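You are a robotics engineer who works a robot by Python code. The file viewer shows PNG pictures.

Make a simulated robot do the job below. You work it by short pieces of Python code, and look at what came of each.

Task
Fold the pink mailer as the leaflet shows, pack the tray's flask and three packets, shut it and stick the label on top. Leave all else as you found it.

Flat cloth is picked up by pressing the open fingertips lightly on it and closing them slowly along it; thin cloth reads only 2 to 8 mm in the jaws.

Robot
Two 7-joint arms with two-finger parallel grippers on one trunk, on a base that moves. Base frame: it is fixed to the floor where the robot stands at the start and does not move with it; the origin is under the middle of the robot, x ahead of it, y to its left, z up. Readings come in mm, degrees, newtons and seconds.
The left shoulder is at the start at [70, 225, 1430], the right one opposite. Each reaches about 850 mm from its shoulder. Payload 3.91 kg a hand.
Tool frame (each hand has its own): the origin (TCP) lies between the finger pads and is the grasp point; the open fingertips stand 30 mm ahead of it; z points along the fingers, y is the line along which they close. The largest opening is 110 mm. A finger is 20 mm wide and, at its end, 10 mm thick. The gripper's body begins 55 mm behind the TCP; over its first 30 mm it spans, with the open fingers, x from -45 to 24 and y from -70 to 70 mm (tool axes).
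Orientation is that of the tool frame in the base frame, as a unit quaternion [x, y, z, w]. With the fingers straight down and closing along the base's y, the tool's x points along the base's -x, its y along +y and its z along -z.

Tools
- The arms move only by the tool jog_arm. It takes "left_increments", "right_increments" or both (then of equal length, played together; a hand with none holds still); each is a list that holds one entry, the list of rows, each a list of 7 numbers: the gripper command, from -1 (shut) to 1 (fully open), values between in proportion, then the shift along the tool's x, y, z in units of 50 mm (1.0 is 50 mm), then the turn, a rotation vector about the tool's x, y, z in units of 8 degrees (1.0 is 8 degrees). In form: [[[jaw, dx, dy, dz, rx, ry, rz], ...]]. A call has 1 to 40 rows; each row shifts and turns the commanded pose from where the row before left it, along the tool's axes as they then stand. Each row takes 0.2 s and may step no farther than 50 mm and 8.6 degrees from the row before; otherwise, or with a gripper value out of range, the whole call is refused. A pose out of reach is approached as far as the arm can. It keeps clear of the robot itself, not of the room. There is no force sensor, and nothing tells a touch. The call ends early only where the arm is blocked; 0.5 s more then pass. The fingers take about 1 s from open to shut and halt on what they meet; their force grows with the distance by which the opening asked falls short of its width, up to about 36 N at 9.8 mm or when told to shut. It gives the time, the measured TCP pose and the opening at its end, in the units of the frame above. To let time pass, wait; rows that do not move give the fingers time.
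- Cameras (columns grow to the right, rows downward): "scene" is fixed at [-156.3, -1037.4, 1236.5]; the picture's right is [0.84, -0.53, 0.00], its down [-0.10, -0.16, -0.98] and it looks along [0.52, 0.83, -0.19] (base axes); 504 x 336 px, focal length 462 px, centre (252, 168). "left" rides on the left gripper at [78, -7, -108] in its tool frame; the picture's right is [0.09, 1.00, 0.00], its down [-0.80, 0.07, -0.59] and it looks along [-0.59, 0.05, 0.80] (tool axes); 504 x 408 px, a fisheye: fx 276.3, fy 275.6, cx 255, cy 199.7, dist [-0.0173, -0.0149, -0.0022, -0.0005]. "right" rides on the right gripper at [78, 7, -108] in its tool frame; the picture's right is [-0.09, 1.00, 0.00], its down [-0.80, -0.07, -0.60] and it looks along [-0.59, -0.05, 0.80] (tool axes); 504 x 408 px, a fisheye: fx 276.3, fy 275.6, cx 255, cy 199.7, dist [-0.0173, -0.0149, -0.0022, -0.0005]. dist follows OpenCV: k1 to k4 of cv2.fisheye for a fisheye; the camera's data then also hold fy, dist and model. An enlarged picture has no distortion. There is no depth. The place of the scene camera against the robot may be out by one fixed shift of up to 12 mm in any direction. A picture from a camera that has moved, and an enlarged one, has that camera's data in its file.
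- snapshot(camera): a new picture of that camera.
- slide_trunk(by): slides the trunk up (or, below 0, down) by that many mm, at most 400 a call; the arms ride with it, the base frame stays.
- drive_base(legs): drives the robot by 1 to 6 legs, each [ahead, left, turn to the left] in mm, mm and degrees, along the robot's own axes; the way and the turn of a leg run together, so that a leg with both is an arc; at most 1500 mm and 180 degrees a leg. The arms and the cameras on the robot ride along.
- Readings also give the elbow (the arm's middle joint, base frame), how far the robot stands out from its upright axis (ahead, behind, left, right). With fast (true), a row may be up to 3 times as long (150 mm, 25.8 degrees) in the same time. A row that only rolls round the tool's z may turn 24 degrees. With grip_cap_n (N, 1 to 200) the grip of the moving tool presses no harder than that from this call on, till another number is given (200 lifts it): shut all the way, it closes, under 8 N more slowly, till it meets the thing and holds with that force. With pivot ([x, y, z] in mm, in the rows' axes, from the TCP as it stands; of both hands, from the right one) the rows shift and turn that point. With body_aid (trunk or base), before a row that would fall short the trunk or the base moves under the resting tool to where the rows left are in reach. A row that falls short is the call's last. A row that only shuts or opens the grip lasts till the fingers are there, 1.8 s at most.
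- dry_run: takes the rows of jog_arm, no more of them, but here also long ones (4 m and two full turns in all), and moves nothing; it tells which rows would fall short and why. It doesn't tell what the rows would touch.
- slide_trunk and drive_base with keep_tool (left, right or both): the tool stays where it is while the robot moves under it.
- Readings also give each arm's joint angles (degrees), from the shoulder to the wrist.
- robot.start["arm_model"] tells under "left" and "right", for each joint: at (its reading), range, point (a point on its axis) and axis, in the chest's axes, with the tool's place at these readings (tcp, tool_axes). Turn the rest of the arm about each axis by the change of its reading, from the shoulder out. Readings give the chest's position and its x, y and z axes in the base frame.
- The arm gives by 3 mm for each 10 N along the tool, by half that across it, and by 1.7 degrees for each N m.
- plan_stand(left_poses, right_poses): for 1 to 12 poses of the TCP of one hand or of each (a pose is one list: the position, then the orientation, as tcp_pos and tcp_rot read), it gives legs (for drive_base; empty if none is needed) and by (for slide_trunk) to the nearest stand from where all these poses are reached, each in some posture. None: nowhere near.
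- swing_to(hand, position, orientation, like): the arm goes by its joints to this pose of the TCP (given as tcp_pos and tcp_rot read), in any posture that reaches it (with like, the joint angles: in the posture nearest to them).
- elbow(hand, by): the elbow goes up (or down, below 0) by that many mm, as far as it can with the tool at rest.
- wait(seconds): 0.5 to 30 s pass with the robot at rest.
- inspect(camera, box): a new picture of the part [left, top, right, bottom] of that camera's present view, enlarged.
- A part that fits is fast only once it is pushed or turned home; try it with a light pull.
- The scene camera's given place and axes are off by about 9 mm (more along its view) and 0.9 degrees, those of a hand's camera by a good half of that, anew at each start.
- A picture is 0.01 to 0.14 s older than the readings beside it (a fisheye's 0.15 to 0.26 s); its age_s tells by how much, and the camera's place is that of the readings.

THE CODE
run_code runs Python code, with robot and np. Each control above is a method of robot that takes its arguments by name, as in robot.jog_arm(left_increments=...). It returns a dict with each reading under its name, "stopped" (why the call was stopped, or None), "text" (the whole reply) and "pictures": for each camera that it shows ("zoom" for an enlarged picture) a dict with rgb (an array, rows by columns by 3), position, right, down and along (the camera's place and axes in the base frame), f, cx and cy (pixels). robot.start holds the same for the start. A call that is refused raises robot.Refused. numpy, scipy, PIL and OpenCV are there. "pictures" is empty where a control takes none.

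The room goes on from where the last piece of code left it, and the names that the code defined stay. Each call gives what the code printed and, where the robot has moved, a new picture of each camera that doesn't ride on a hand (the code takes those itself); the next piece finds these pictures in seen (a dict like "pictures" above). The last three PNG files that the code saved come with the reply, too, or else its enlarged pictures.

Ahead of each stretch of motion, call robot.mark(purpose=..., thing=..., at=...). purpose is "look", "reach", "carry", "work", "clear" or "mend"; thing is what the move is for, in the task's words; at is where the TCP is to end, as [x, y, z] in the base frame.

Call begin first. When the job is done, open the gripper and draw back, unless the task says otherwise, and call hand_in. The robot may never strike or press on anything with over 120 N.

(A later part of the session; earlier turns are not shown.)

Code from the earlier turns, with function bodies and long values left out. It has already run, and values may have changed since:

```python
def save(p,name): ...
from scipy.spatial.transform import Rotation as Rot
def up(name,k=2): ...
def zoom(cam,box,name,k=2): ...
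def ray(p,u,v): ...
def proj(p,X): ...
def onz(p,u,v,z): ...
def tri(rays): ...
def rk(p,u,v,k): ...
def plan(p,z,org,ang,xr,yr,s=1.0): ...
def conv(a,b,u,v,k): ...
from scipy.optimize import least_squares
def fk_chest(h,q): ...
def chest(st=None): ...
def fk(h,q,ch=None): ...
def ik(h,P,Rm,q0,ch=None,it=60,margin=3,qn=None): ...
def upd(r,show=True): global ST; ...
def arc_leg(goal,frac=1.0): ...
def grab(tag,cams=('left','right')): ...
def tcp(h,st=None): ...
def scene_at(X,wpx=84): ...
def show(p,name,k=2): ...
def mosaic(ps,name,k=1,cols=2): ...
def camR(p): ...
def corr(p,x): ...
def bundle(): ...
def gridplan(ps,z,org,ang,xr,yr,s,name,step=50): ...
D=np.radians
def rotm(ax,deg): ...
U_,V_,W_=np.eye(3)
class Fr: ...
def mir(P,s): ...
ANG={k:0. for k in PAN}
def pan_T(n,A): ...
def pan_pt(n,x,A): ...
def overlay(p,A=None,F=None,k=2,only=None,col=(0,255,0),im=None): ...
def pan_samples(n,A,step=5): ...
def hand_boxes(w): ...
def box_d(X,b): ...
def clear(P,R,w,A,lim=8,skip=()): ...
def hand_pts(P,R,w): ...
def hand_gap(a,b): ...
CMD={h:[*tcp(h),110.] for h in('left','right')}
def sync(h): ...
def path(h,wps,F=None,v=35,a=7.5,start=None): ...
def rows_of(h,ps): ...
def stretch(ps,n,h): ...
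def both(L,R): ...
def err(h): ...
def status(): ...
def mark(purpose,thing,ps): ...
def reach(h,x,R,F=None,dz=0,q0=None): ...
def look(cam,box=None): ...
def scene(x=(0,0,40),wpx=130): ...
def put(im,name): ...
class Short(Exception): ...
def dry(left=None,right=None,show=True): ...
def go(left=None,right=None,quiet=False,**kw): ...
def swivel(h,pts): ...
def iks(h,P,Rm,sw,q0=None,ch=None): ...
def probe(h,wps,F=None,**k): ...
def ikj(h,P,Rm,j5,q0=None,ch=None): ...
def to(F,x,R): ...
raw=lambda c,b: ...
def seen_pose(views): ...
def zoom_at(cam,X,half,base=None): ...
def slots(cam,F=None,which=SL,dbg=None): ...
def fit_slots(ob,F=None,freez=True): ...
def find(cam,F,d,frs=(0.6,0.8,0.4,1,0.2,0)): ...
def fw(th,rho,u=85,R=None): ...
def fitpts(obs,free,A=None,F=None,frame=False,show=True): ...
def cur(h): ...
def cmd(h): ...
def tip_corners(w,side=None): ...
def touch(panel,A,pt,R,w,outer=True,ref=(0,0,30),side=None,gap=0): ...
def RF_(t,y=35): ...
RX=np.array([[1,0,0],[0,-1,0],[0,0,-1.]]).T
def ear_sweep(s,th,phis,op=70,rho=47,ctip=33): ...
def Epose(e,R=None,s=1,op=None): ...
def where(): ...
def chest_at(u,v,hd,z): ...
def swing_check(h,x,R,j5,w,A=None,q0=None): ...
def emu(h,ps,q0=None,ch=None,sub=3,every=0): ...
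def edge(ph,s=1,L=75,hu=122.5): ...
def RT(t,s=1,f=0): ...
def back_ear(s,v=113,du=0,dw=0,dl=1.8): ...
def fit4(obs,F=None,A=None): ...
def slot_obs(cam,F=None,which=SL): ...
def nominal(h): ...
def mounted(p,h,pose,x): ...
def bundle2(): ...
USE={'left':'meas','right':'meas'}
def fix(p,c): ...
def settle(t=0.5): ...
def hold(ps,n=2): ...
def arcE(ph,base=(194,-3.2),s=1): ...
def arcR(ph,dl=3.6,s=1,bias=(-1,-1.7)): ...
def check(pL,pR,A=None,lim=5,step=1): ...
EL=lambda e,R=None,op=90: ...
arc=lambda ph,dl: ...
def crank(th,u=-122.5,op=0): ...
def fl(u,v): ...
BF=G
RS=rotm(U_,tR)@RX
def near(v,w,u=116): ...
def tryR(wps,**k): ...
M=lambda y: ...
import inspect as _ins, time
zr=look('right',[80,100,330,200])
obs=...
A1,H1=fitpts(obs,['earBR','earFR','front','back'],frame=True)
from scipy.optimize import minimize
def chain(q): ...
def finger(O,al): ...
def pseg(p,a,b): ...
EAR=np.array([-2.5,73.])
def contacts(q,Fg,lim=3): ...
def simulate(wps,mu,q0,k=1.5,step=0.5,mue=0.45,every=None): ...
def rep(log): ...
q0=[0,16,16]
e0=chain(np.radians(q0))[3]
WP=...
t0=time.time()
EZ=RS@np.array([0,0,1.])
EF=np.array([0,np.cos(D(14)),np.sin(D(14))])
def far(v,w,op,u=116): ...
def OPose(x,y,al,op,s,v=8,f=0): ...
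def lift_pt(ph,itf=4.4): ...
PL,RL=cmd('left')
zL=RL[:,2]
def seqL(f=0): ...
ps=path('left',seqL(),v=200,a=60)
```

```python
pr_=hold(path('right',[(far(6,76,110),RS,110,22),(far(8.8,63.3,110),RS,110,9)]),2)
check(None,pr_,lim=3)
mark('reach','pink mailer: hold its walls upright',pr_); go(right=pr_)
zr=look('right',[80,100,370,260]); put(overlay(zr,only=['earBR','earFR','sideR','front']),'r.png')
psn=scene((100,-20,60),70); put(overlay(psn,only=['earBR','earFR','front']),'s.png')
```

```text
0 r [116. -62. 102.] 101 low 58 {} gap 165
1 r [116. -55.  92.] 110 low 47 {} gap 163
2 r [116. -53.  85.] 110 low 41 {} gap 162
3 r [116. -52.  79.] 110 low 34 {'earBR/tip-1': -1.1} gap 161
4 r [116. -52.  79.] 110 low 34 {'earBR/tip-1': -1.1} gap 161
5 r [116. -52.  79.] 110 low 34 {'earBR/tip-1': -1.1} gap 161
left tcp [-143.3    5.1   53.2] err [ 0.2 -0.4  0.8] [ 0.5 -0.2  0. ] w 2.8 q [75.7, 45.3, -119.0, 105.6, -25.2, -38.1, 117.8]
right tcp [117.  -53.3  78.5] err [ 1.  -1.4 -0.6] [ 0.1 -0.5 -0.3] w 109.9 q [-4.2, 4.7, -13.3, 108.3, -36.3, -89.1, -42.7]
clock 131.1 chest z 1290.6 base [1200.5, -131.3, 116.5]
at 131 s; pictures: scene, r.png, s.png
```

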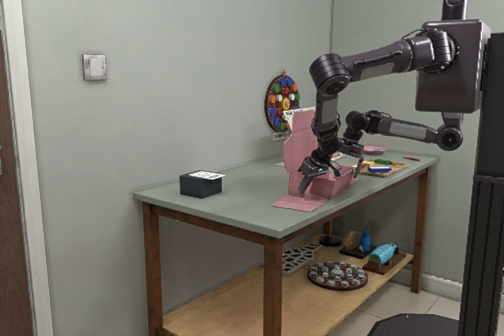

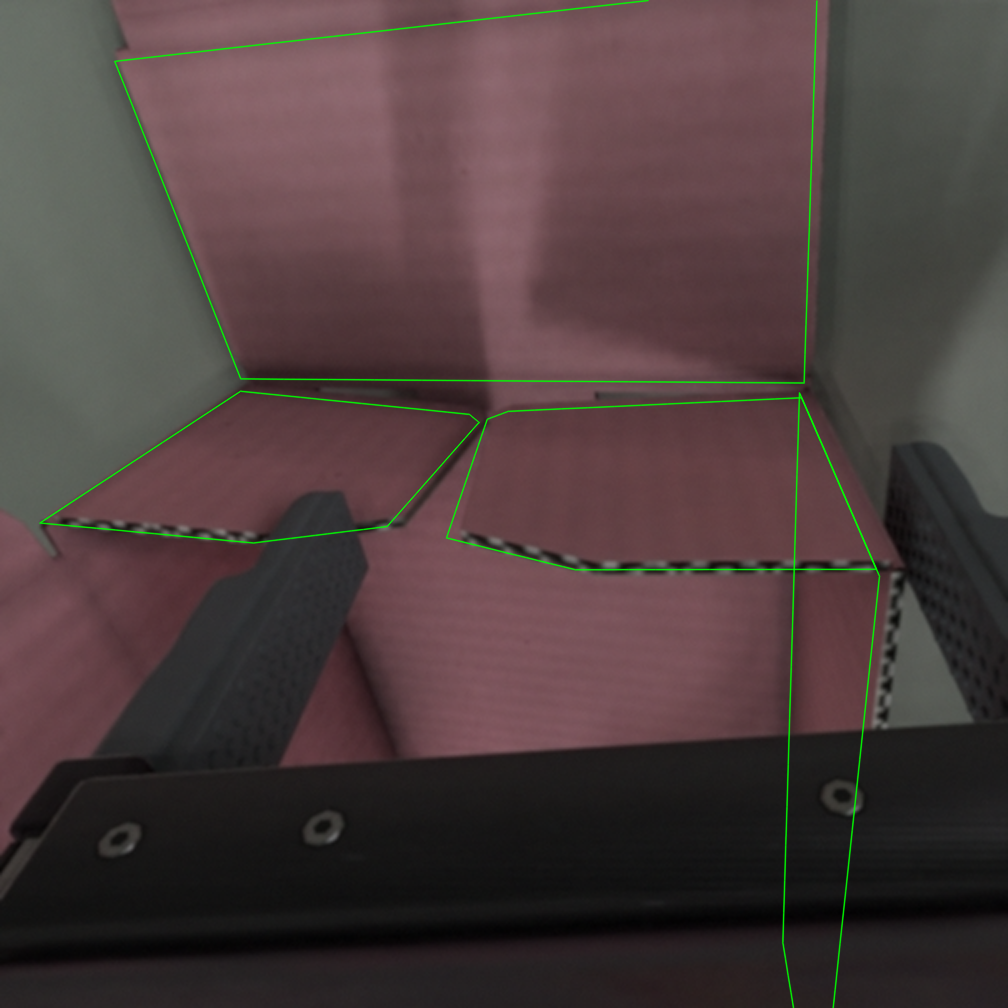

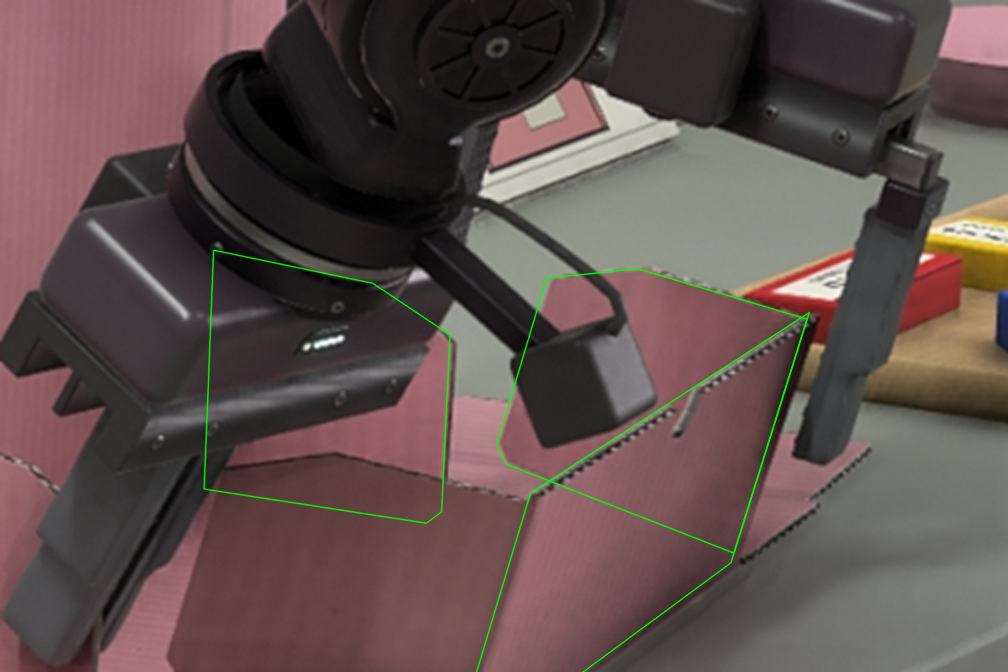

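```python
PL,RL=cmd('left'); zL=RL[:,2]
Rm=Rot.from_matrix(RL).as_matrix(); Rt=RT(2.5,-1)
half=RL@Rot.from_rotvec(Rot.from_matrix(RL.T@Rt).as_rotvec()*0.45).as_matrix()
pl_=path('left',[(PL,RL,18),(PL-zL*58+[-3,0,7],RL,22,28),([-195,-8,112],half,50,30),OPose(160,45,2.5,86,-1)+(30,),OPose(167,8,2.5,90,-1)+(20,)])
pl_=hold(pl_,2)
n=len(pl_); R0=tuple(CMD['right'])
pr_=[R0]*4+path('right',[(far(8.8,63.3,o),RS,o) for o in (106,102,98,94.3)])
pr_=pr_+[pr_[-1]]*(n-len(pr_))
A=dict(ANG); A['earBL']=90; check(pl_,None,A,lim=4)
mark('reach','pink mailer: left side flap',pl_); go(left=pl_,right=pr_,grip_cap_n=200)
ANG['front']=86; ANG['earBL']=88; ANG['earFL']=88
pl=look('left'); put(overlay(pl),'l.png')
zr=look('right',[80,100,370,260]); put(overlay(zr,only=['earBR','earFR','sideR','front']),'r.png')
psn=scene((-110,0,50),100); put(overlay(psn,only=['earBL','earFL','front','innerL','dustL']),'s.png')
```

```text
0 l [-143.    5.   52.] 18 low 21 {'earFL/fin-1': 1.4, 'earBL/tip-1': -4.2, 'earBL/fin-1': -4.2} gap 161
1 l [-147.   -4.   71.] 19 low 40 {'earFL/fin-1': 2.6, 'earBL/tip-1': -0.9} gap 162
2 l [-151.  -13.   90.] 21 low 59 {} gap 166
3 l [-155.  -23.  109.] 22 low 78 {} gap 169
4 l [-168.  -18.  110.] 31 low 79 {} gap 182
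5 l [-182.  -13.  111.] 41 low 79 {} gap 195
6 l [-195.   -8.  112.] 50 low 79 {} gap 209
7 l [-211.   -3.  100.] 62 low 67 {} gap 226
8 l [-227.    3.   89.] 74 low 56 {} gap 242
9 l [-243.    8.   77.] 86 low 45 {} gap 256
10 l [-246.    8.   58.] 88 low 26 {} gap 260
11 l [-248.    8.   40.] 90 low 8 {} gap 263
12 l [-248.    8.   40.] 90 low 8 {} gap 263
13 l [-248.    8.   40.] 90 low 8 {} gap 263
left tcp [-248.7    8.    40.1] err [-0.4 -0.   0.1] [0.4 0.1 0.2] w 90.4 q [79.3, 44.9, -113.8, 86.5, -56.2, -4.3, 134.8]
right tcp [118.9 -45.6  80.5] err [ 2.9 -1.4 -0.5] [-0.  -0.1 -0.3] w 94.4 q [-3.1, 3.7, -12.2, 107.2, -36.5, -89.2, -43.7]
clock 135.7 chest z 1288.8 base [1200.5, -131.3, 116.5]
at 136 s; pictures: scene, l.png, r.png, s.png
```

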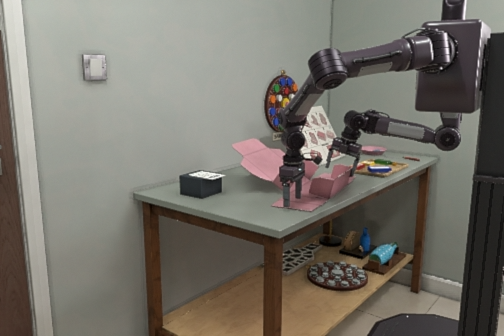

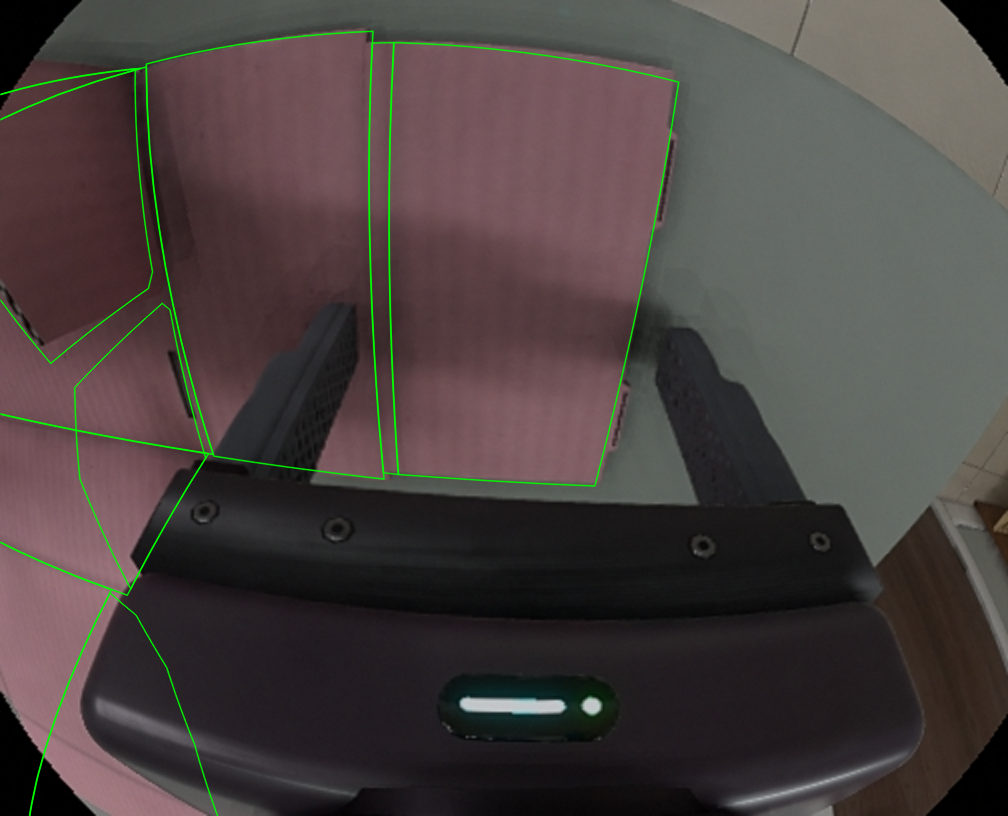

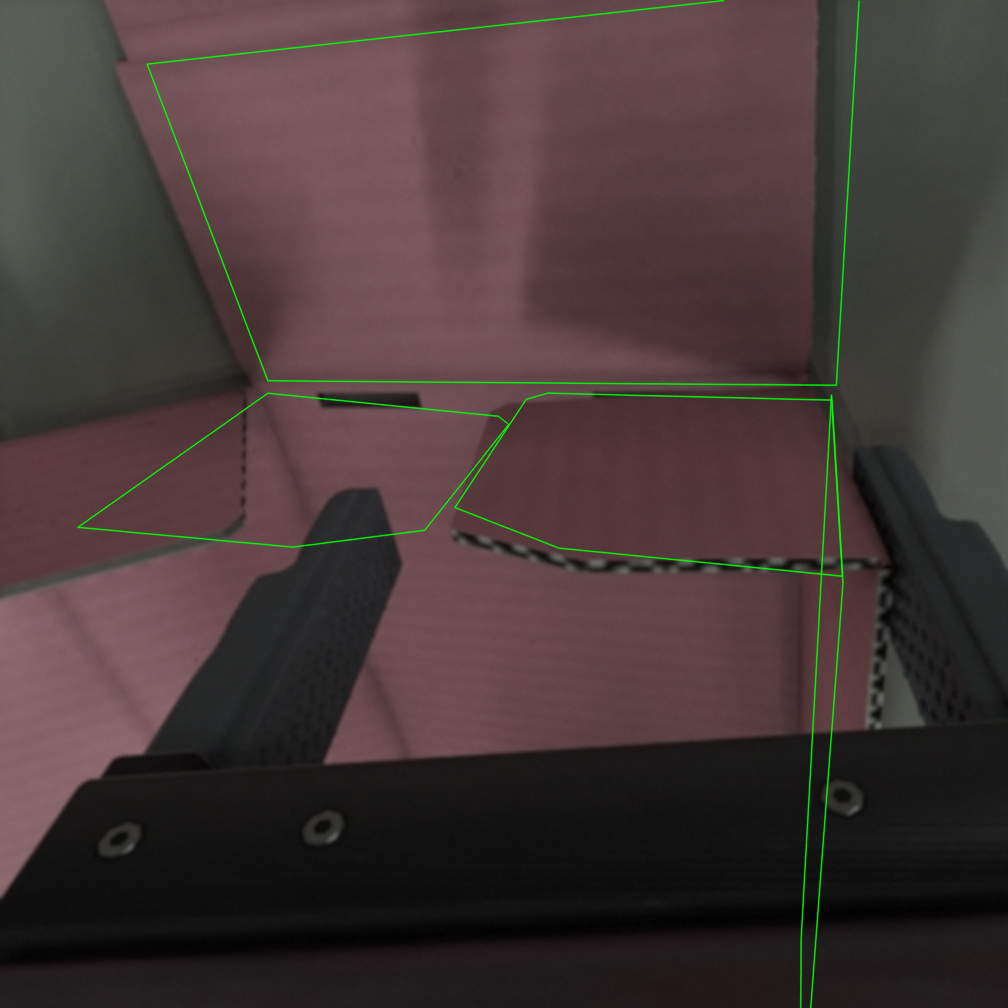

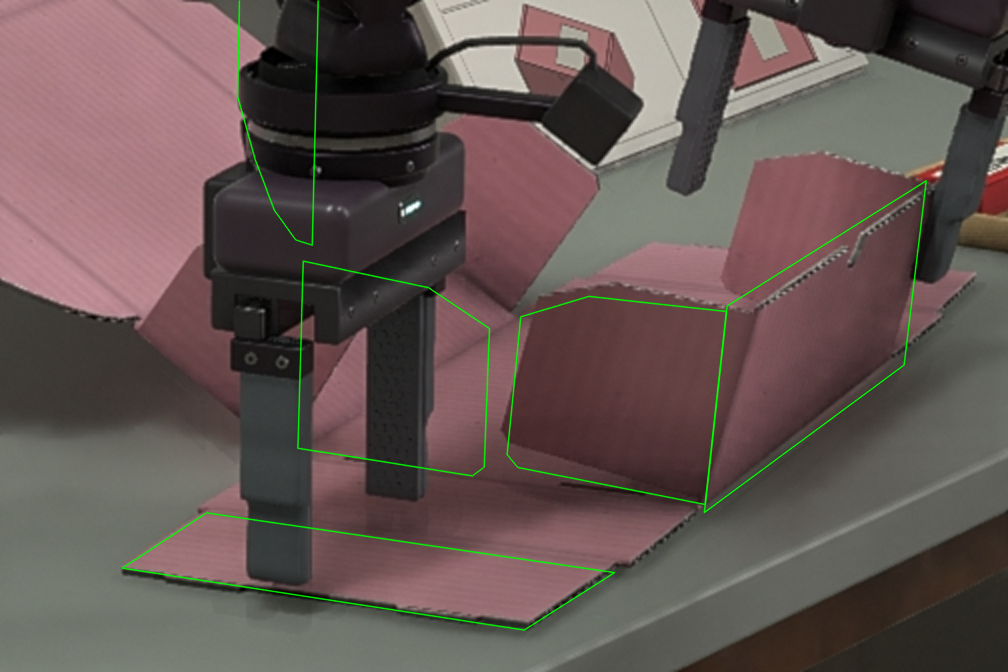

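```python
ANG['front']=76; ANG['back']=45
pr=look('right'); put(overlay(pr,only=['earBR','earFR','sideR','front','back']),'r.png')
show(zr,'r2.png')
zl=look('left',[20,0,360,280]); show(zl,'l.png'); print(np.asarray(zl['rgb']).shape)
```

```text
(504, 504, 3)
at 136 s; pictures: r.png, r2.png, l.png
```

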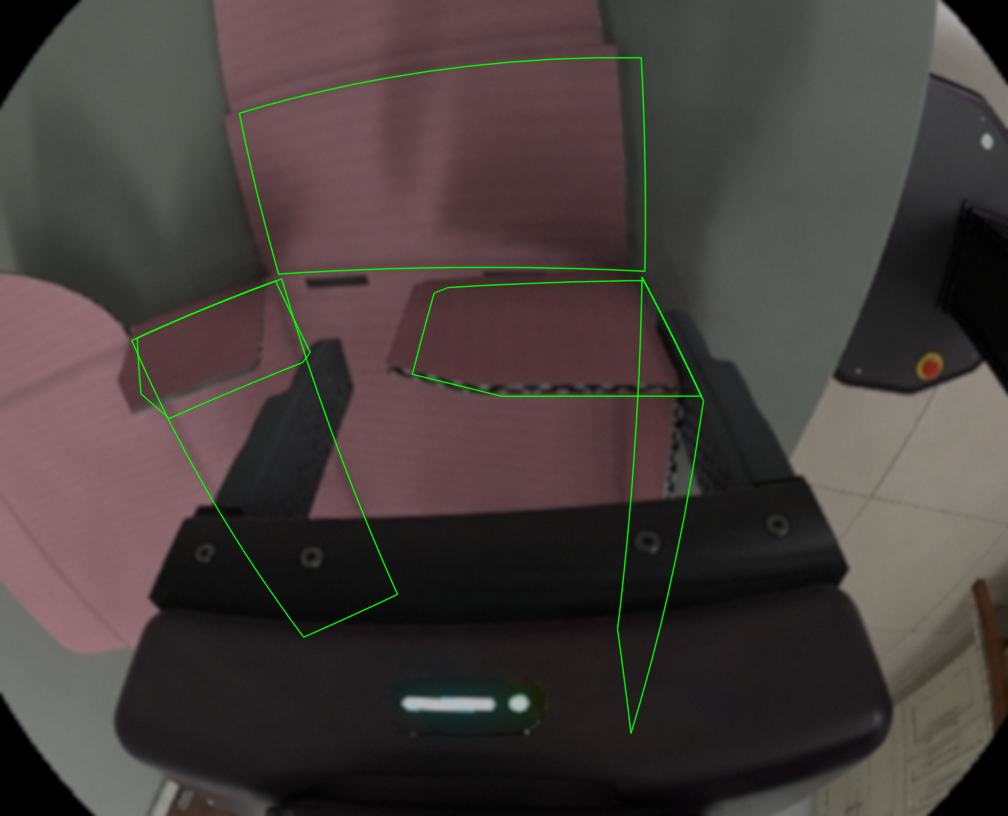

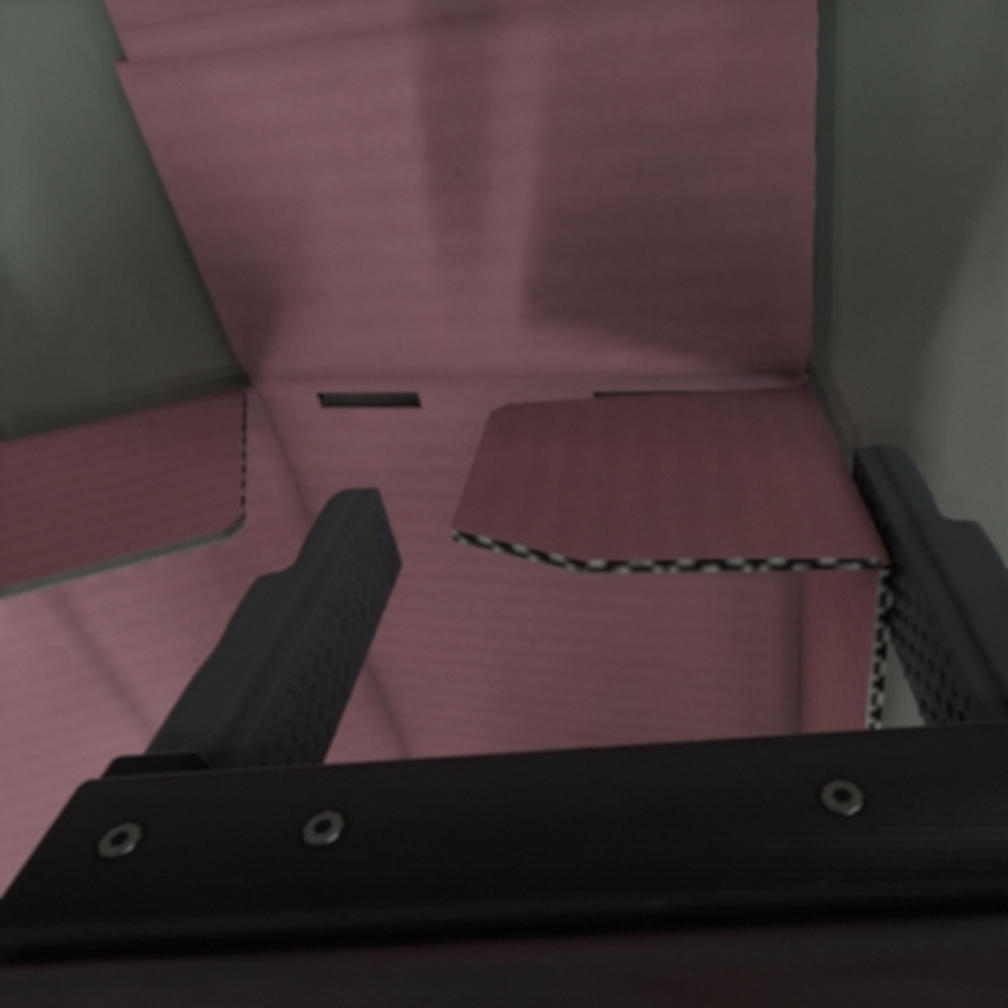

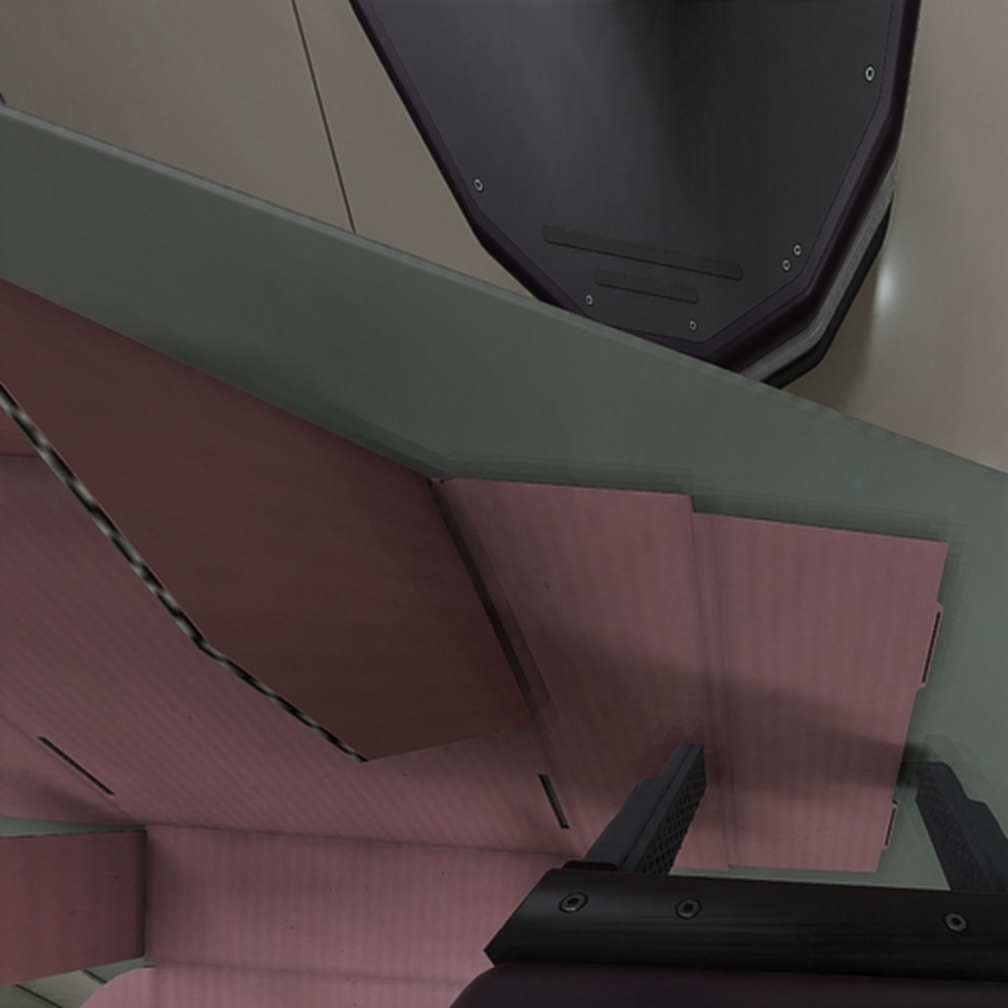

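```python
def fit6(obs,free,A=None,F=None,tilt=True):
    A=dict(A or ANG); F=F or BF
    def unpack(x):
        B=dict(A); B.update(zip(free,x[:len(free)])); y=x[len(free):]
        return B,Fr(F.p([y[0],y[1],0]),F.a+y[2]),(y[3] if tilt else 0)
    def f(x):
        B,H,t=unpack(x); r=[]
        for p,k,n,pt,uv in obs:
            o,d=rk(p,*uv,k); X=pan_pt(n,pt,B); c=np.array([0,79.,0]); X=c+rotm(U_,-t)@(X-c); r.append(np.cross(H.p(X)-o,d))
        return np.r_[np.concatenate(r),0.01*(x[:len(free)]-[A[n] for n in free]),0.02*x[len(free):]]
    s=least_squares(f,np.r_[[A[n] for n in free],np.zeros(4)]); B,H,t=unpack(s.x)
    print({n:round(float(B[n]),1) for n in free},s.x[len(free):].round(1),'res',np.linalg.norm(s.fun[:3*len(obs)].reshape(-1,3),axis=1).round(1))
    return B,H,t
oR=[(pr,2,'sideR',(202.5,80),(227,115)),(pr,2,'sideR',(202.5,-80),(615,45)),(zr,2,'floor',(119.3,58),(321,400)),(zr,2,'floor',(119.3,25.5),(419,400)),(zr,2,'earFR',(197.5,-138),(453,535)),(zr,2,'earFR',(173,-150),(580,568)),(zr,2,'front',(122.5,-155.5),(884,567)),(pr,2,'earBR',(197.5,138),(132,411)),(pr,2,'earBR',(173,150),(120,378)),(zr,2,'earBR',(193,82),(243,515))]
oL=[(zl,2,'innerL',(-284.5,-73),(948,543)),(zl,2,'sideL',(-202.5,-80),(691,495)),(zl,2,'innerL',(-284.5,73),(878,871)),(zl,2,'sideL',(-202.5,80),(727,869)),(zl,2,'earFL',(-197.5,-138),(365,760)),(zl,2,'earFL',(-173,-150),(205,645)),(zl,2,'floor',(-119.3,25.5),(543,774)),(zl,2,'floor',(-119.3,58),(565,828)),(zl,2,'floor',(119.3,25.5),(42,738)),(zl,2,'floor',(119.3,58),(110,793))]
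fit6(oR,['front','back','earFR','earBR']); fit6(oL,['front','earFL'])
A1,H1,t1=fit6(oR+oL,['front','back','earFR','earBR','earFL'])
psn=scene((0,60,50),150); put(overlay(psn,A1,H1),'s.png')
```

```text
{'front': 75.6, 'back': 35.2, 'earFR': 87.8, 'earBR': 94.1} [2.1 3.2 1.2 0.9] res [0.4 0.6 0.8 1.1 0.6 0.4 0.4 1.  2.2 0.5]
{'front': 75.1, 'earFL': 75.2} [-0.3  4.6  1.4  0.4] res [0.2 0.6 0.8 0.6 0.2 0.3 0.4 0.7 0.7 0.7]
{'front': 75.6, 'back': 35.2, 'earFR': 87.2, 'earBR': 92.8, 'earFL': 75.4} [0.5 4.1 1.3 0.2] res [2.2 2.1 0.6 0.6 0.2 0.5 0.1 1.1 2.8 0.7 0.7 1.1 1.8 0.5 0.2 0.4 0.7 0.7
 1.8 0.7]
at 136 s; pictures: s.png
```

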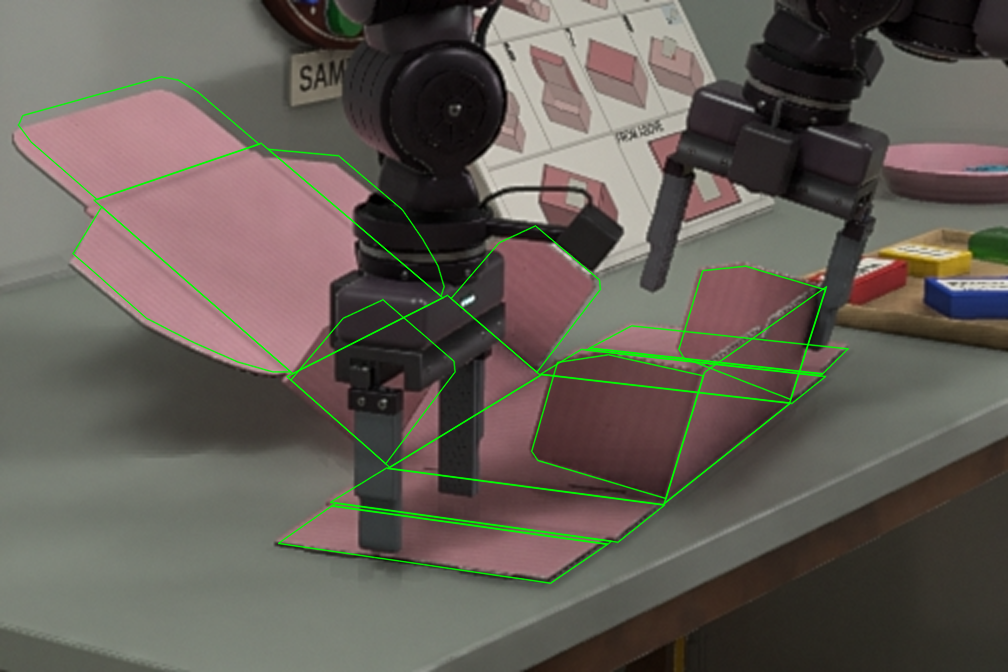

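```python
_,HL,_=fit6(oL,['front','earFL']); BF=HL; ANG.update(front=75.5,back=35.2,earFR=87.5,earBR=93.5,earFL=75.3,earBL=80,lid=-3)
USE['right']='cmd'
PR,RR=cmd('right'); print(PR)
def RV(t=0,f=0): return rotm(V_,t)@rotm(U_,f)@RX
def ftip(v,w,op,R,u=121): return np.array([u,v,w])-R@np.array([0,0,30.])-(R@RX.T@V_)*op/2
def seqR(t=0):
    R=RV(t); w=[(PR-RR[:,2]*48+[0,-2,2],RR,100,26),(ftip(72,104,110,RV(t,4)),RV(t,4),110,32),(ftip(108,101,110,R),R,110,25),(ftip(119,80,110,R),R,110,25)]
    w+=[(ftip(79+84*np.cos(D(a)),84*np.sin(D(a)),110,R),R,110) for a in (66,74,82,90,98,106.6)]
    w+=[(ftip(o/2,z,o,R),R,o) for o,z in [(99,80),(88,78),(78,75.5),(68,73),(68,70.5),(68,68),(68,65.5)]]
    return w
for t in (0,8):
    pr_=path('right',seqR(t)); print(t,len(pr_)); dry(right=pr_)
pr_=path('right',seqR(0)); check(None,pr_[:10],lim=5)
```

```text
{'front': 75.1, 'earFL': 75.2} [-0.3  4.6  1.4  0.4] res [0.2 0.6 0.8 0.6 0.2 0.3 0.4 0.7 0.7 0.7]
[115.07511094 -51.74597017  81.00225441]
0 21
every row is in reach
8 21
every row is in reach
0 r [115. -59. 105.] 97 low 62 {'front/tip+1': 1.1, 'earFR/tip+1': 1.6} gap 264
1 r [115. -65. 130.] 100 low 86 {} gap 268
2 r [117. -39. 130.] 103 low 89 {} gap 268
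3 r [119. -12. 130.] 107 low 92 {} gap 269
4 r [121.  15. 130.] 110 low 96 {} gap 270
5 r [121.  34. 131.] 110 low 98 {} gap 270
6 r [121.  53. 131.] 110 low 101 {} gap 270
7 r [121.  64. 110.] 110 low 80 {} gap 268
8 r [121.  58. 107.] 110 low 77 {'earBR/tip-1': -0.1} gap 267
9 r [121.  47. 111.] 110 low 81 {'earFR/tip+1': 4.7, 'earBR/tip-1': -3.7} gap 268
at 136 s; pictures: scene
```

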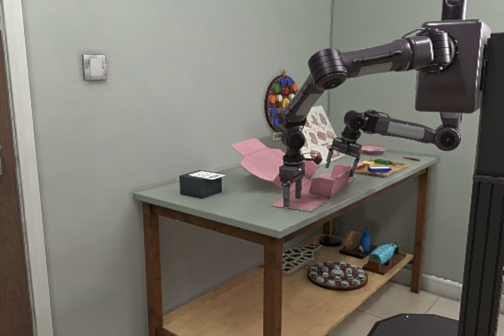

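```python
w=seqR(0); w[0]=(PR-RR[:,2]*48+[0,-5,2],RR,102,26); w[1]=(ftip(72,106,110,RV(0,4)),RV(0,4),110,32); w[2]=(ftip(110,103,110,RX),RX,110,25)
pr_=hold(path('right',w[:10]),2)
mark('mend','pink mailer: raise the back wall again by its right ear',pr_); go(right=pr_)
ANG['back']=76; ANG['lid']=-1
pr=look('right'); put(overlay(pr,only=['earBR','earFR','sideR','front','back']),'r.png')
psn=scene((0,0,50),130); put(overlay(psn),'s.png')
```

```text
left tcp [-248.7    9.5   40.1] err [-0.8 -0.1  0.1] [ 0.3 -0.   0.1] w 90.4 q [79.2, 44.8, -113.9, 86.3, -56.1, -4.2, 134.7]
right tcp [123.   -0.9 115.5] err [ 2.  -0.9  5. ] [ 1.2 -0.1 -0.2] w 107.7 q [12.0, -8.4, -4.4, 93.7, -26.4, -106.7, -63.2]
clock 139.0 chest z 1290.4 base [1200.5, -131.3, 116.5]
at 139 s; pictures: scene, r.png, s.png
```

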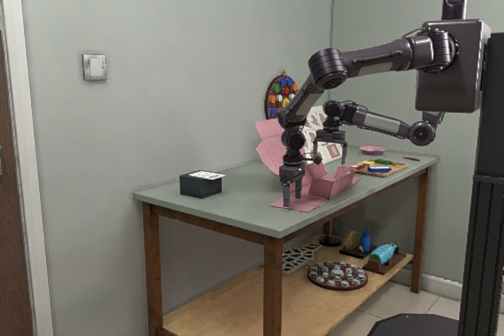

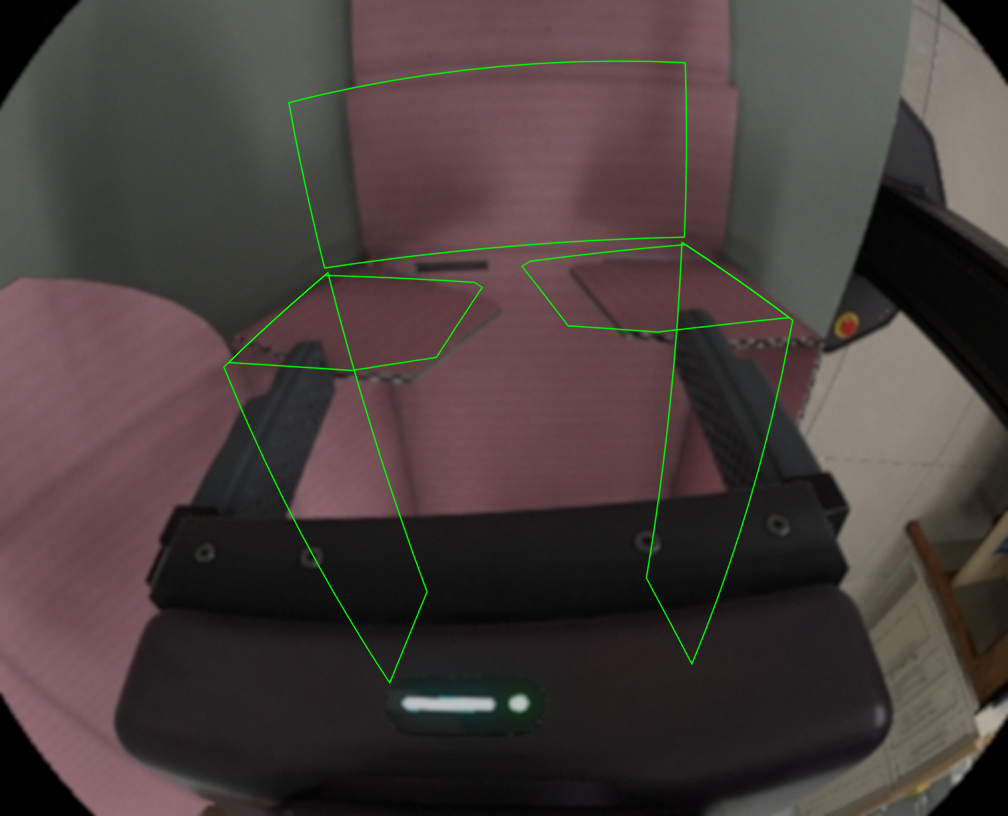

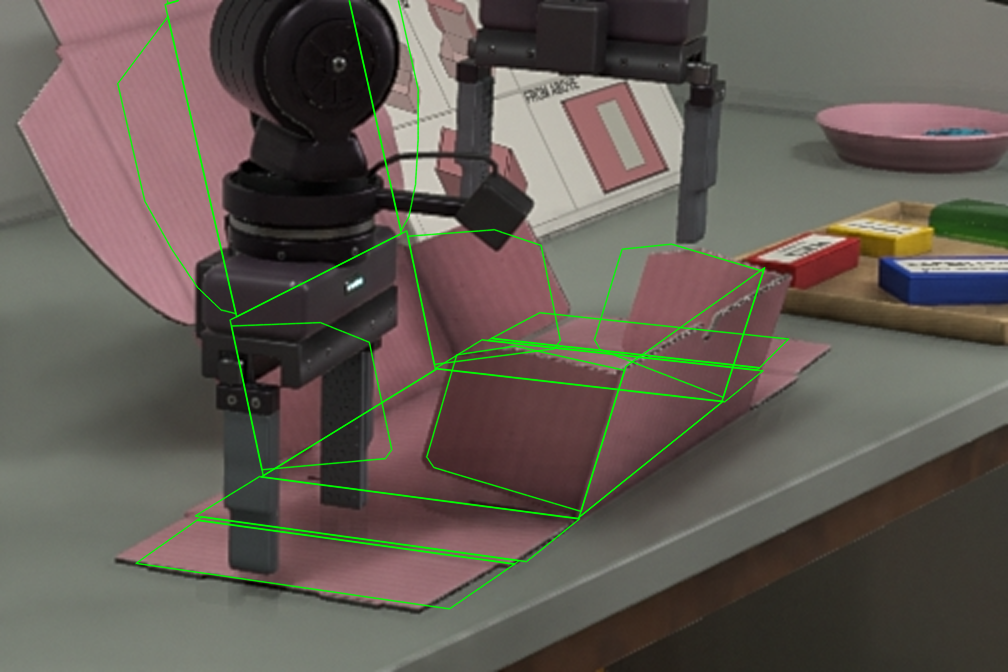

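```python
USE['right']='meas'
zr=look('right',[100,30,430,220]); show(zr,'r2.png')
zl=look('left',[20,0,360,280]); show(zl,'l.png')
```

```text
at 139 s; pictures: r2.png, l.png
```

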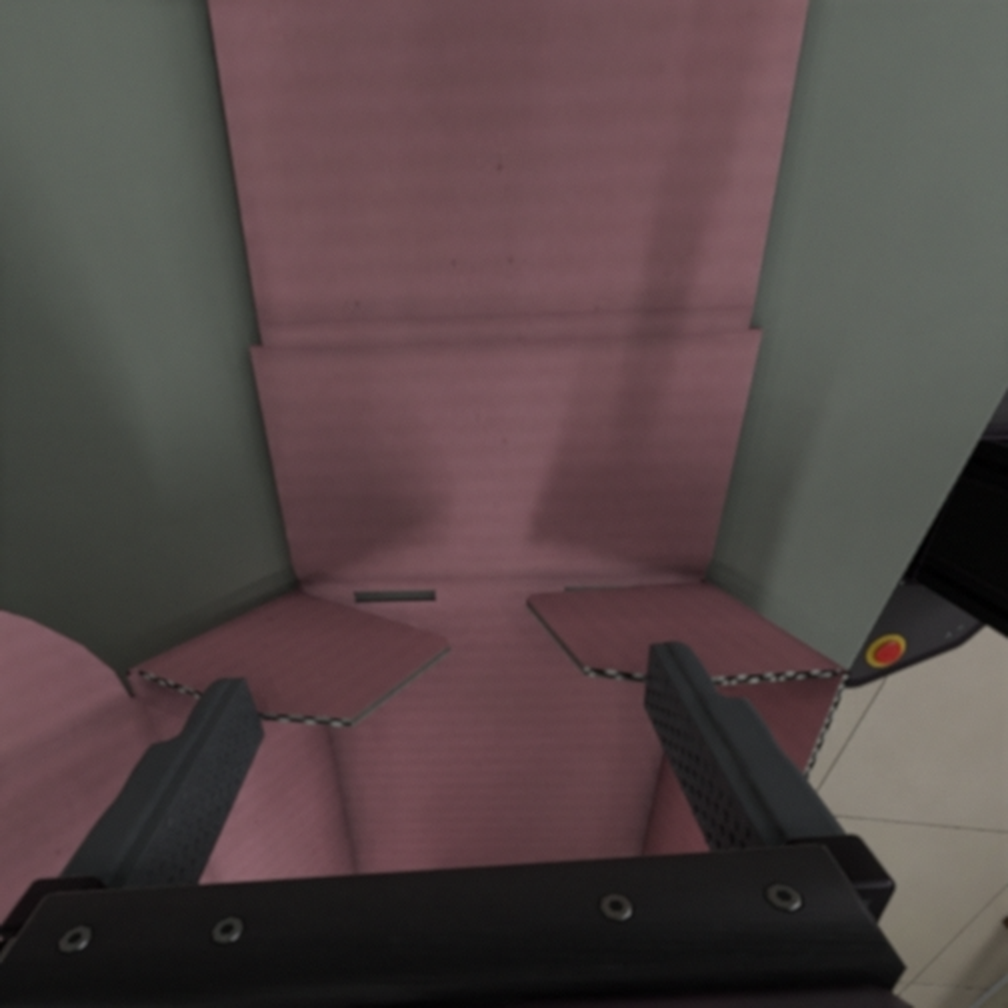

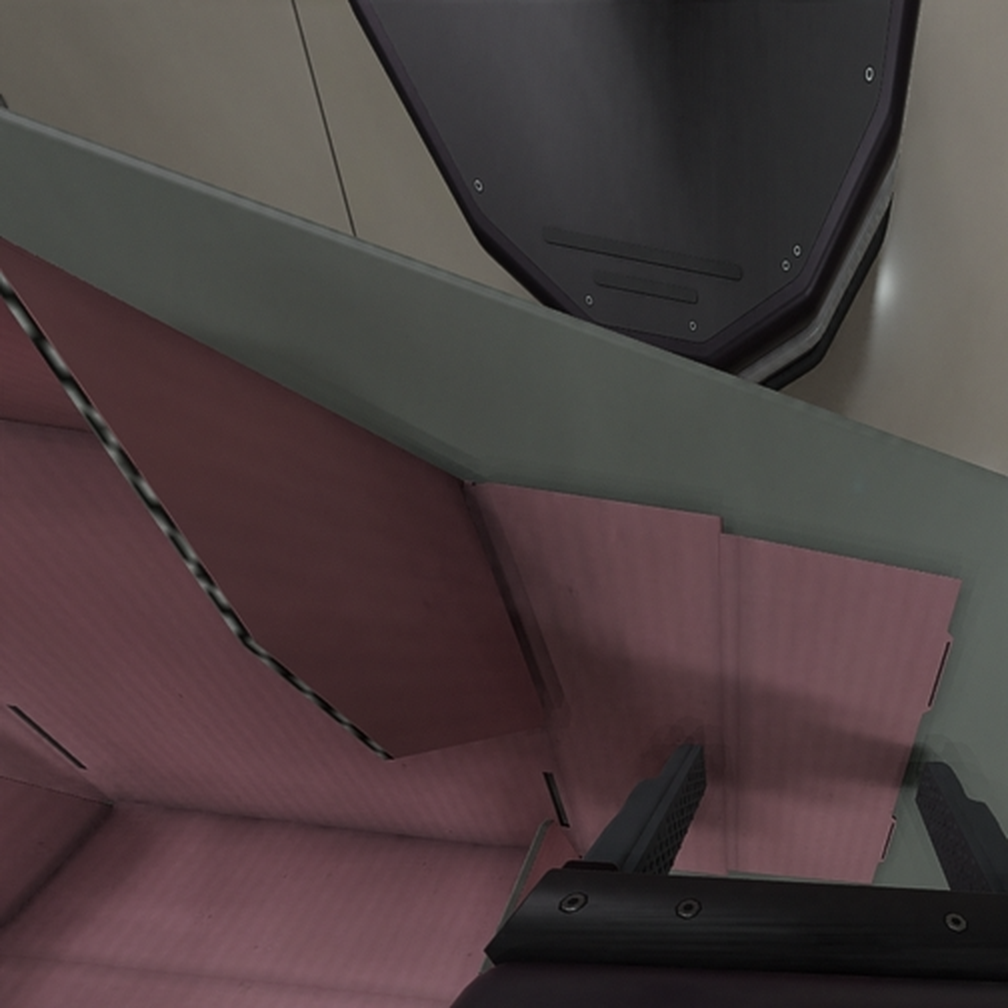

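```python
oR=[(zr,2,'sideR',(202.5,80),(250,347)),(zr,2,'sideR',(202.5,-80),(762,330)),(zr,2,'floor',(119.3,58),(356,597)),(zr,2,'floor',(119.3,25.5),(435,596)),(zr,2,'earFR',(197.5,-138),(586,670)),(zr,2,'earFR',(197.5,-86),(530,601)),(zr,2,'front',(122.5,-155.5),(846,675)),(zr,2,'earBR',(197.5,138),(350,722)),(zr,2,'earBR',(197.5,86),(449,651)),(zr,2,'back',(122.5,156.5),(128,672))]
oL=[(zl,2,'innerL',(-284.5,-73),(962,579)),(zl,2,'sideL',(-202.5,-80),(720,517)),(zl,2,'innerL',(-284.5,73),(873,880)),(zl,2,'earFL',(-197.5,-138),(392,758)),(zl,2,'earFL',(-173,-150),(248,643)),(zl,2,'floor',(-119.3,25.5),(548,772)),(zl,2,'floor',(-119.3,58),(565,826)),(zl,2,'floor',(119.3,25.5),(12,706)),(zl,2,'floor',(119.3,58),(83,768)),(zl,2,'earBL',(-197.5,86),(543,823))]
ANG['back']=58
AR,HR,_=fit6(oR,['front','back','earFR','earBR'],tilt=False); AL,HL,_=fit6(oL,['front','earFL','earBL','back'],tilt=False)
P,R=tcp('right'); 
for nm,H in(('R',HR),('L',HL)):
    print(nm,'tcp meas',H.i(P).round(1),'cmd',H.i(CMD['right'][0]).round(1),'far tip',H.i(P+R@[0,-107.7/2,30]).round(1),H.i(P+R@[0,107.7/2,30]).round(1))
for pt in [(173,150),(197.5,138),(160,151)]: print(pt,pan_pt('earBR',pt,AR).round(1))
for pt in [(173,-150),(197.5,-138),(160,-151)]: print(pt,pan_pt('earFR',pt,AR).round(1))
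where()
```

```text
{'front': 75.2, 'back': 58.7, 'earFR': 86.8, 'earBR': 93.6} [-3.4 -9.8 -3.7  0. ] res [1.1 0.9 0.6 1.  0.  1.1 0.7 0.6 0.7 0.7]
{'front': 75.1, 'earFL': 74.6, 'earBL': 73.3, 'back': 59.9} [-4.3 -8.7 -3.5  0. ] res [0.5 0.6 1.  0.2 0.3 0.2 0.6 0.4 0.4 0. ]
R tcp meas [125.6  17.1 115.5] cmd [123.5  17.9 110.5] far tip [122.3  71.5  86.6] [128.9 -36.   84.4]
L tcp meas [126.6  15.7 115.5] cmd [124.5  16.5 110.5] far tip [123.5  70.1  86.6] [129.7 -37.4  84.4]
(173, 150) [119.3  72.9  86.9]
(197.5, 138) [117.8  45.7  89.3]
(160, 151) [120.1  84.5  81. ]
(173, -150) [125.3 -48.4  81.5]
(197.5, -138) [126.6 -21.7  76.2]
(160, -151) [124.6 -61.2  79.2]
robot in box frame [ -39. -485.] -4.7 shoulders [[-256.0, -398.0, 508.0], [193.0, -435.0, 509.0]] gap to table edge -331
at 139 s; pictures: none, as the robot has not moved
```

```python
BF=HL; ANG.update(front=75.2,back=59,earFR=87,earBR=93.6,earFL=75,earBL=74)
def corner(b): return 79-50.5*np.sin(D(b))+71*np.cos(D(b)), 50.5*np.cos(D(b))+71*np.sin(D(b))
w=[]
for b,op,pz,yaw in [(62,107,4.5,2.7),(66,103,3,1.8),(70.5,98,2.5,0.9),(75,94,2.5,0)]:
    v_,w_=corner(b); R=rotm(W_,yaw)@RX; w.append((ftip(v_-1.6,w_-pz,op,R),R,op))
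for b,pz in [(79,1.5),(83,1.5),(87,1.5),(91,1.0),(91,2.5),(91,4),(91,5)]:
    v_,w_=corner(b); op=2*(v_-1.6); w.append((ftip(op/2,w_-pz,op,RX),RX,op))
pr_=hold(path('right',w),2)
for p in pr_: print(BF.i(p[0]).round(1),round(p[2],1))
mark('work','pink mailer: bring front and back walls upright and hold them',pr_); go(right=pr_)
ANG.update(front=90.5,back=90.5,lid=0)
pr=look('right'); put(overlay(pr,only=['earBR','earFR','sideR','front','back']),'r.png')
zl=look('left',[20,0,360,280]); put(overlay(zl),'l.png')
psn=scene((0,0,50),130); put(overlay(psn),'s.png')
```

```text
[123.5  12.7 111.9] 107.0
[122.6   8.7 112.4] 103.0
[121.8   4.5 111.3] 98.0
[121.   -0.  109.2] 94.0
[121.   -0.  107.8] 82.8
[121.   -0.  105.1] 71.9
[121.  -0. 102.] 61.4
[121.   -0.   99.1] 51.3
[121.   -0.   97.6] 51.3
[121.   -0.   96.1] 51.3
[121.   -0.   95.1] 51.3
[121.   -0.   95.1] 51.3
[121.   -0.   95.1] 51.3
left tcp [-244.5    3.7   40.7] err [-0.3  0.5  0.7] [0.3 0.  0.1] w 90.4 q [79.2, 44.7, -113.9, 86.1, -56.1, -4.1, 134.7]
right tcp [1.228e+02 1.000e-01 1.034e+02] err [1.8 0.1 8.2] [ 1.  -0.4 -0.5] w 50.6 q [9.0, -7.3, -6.4, 95.4, -25.1, -105.6, -59.0]
clock 141.7 chest z 1291.3 base [1200.5, -131.3, 116.5]
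at 142 s; pictures: scene, r.png, l.png, s.png
```

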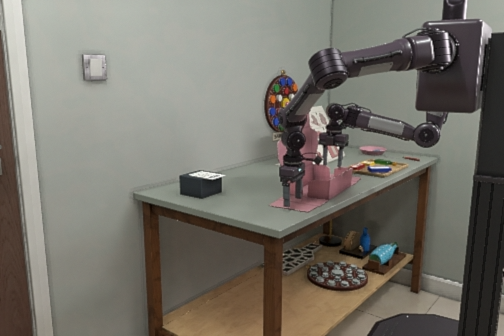

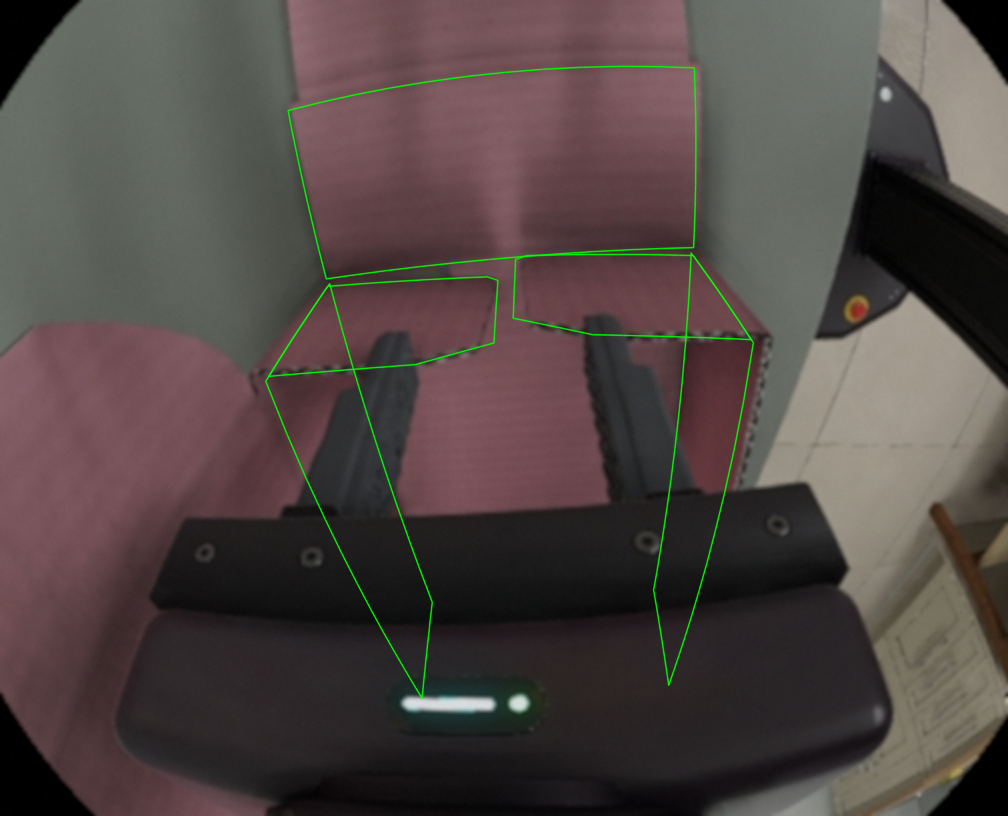

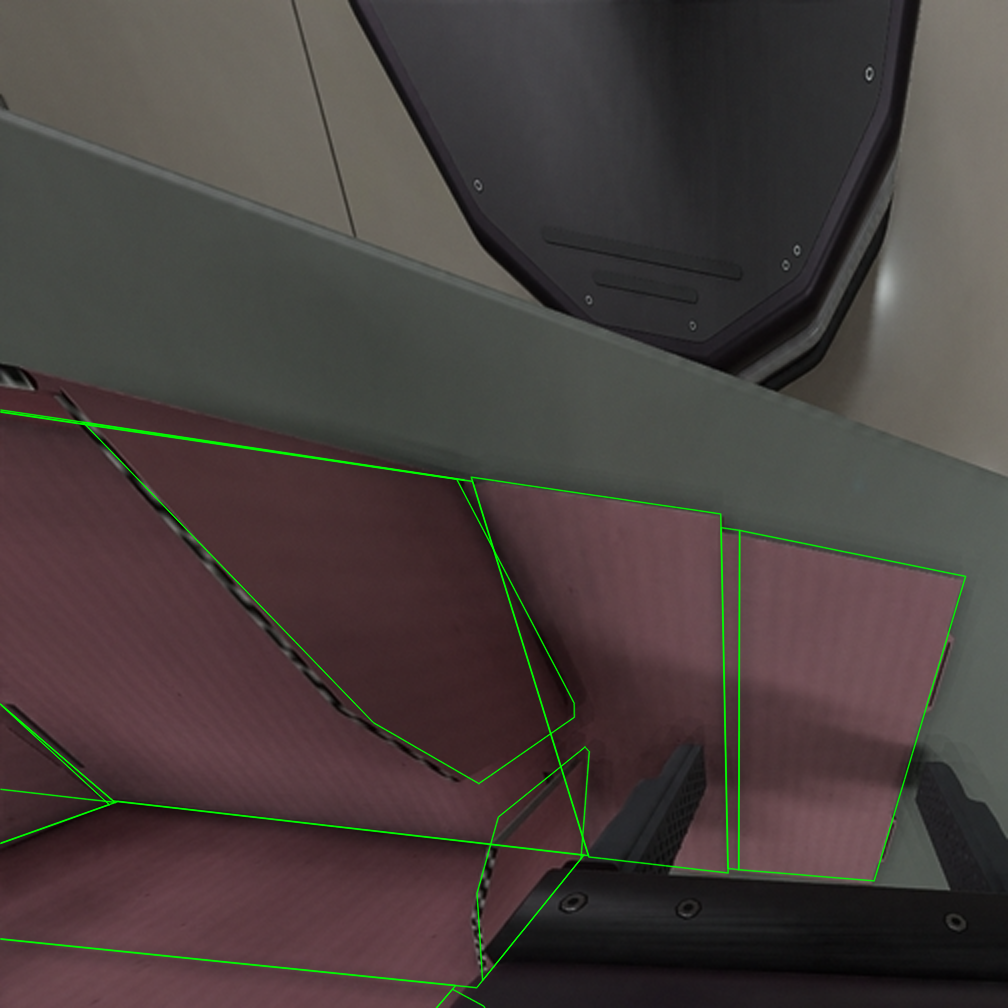

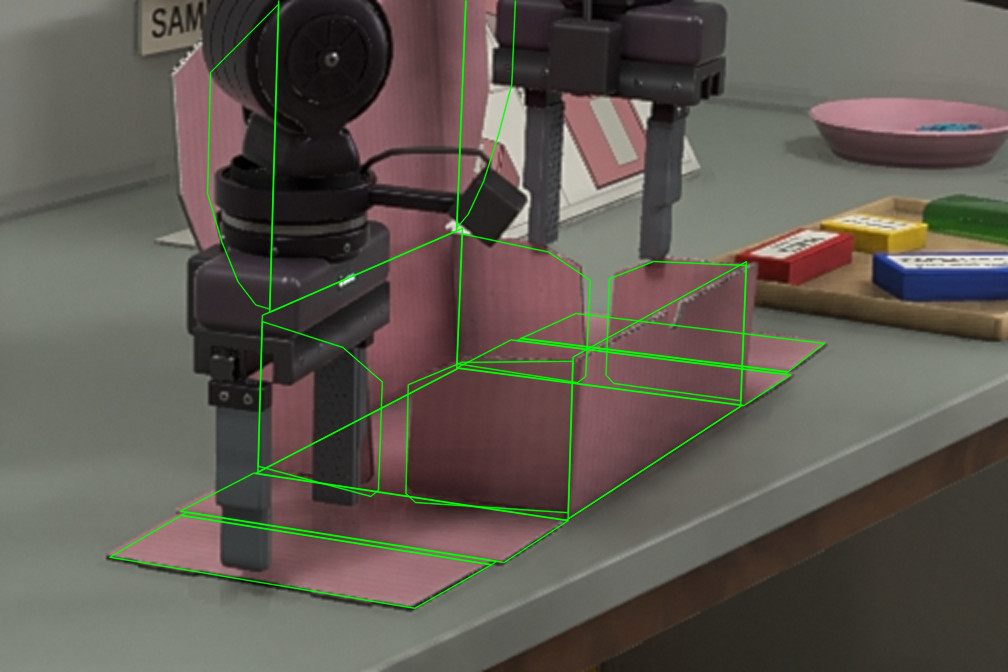

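```python
zr=look('right',[110,120,400,230]); ANG.update(front=86.5,back=86.5,earFL=77,earBL=76); put(overlay(zr,only=['earBR','earFR']),'r2.png')
zl=look('left',[250,20,390,260]); put(overlay(zl,only=['innerL','stripL','sideL']),'l.png')
psn=scene((122,0,70),42); show(psn,'s.png')
```

```text
at 142 s; pictures: r2.png, l.png, s.png
```

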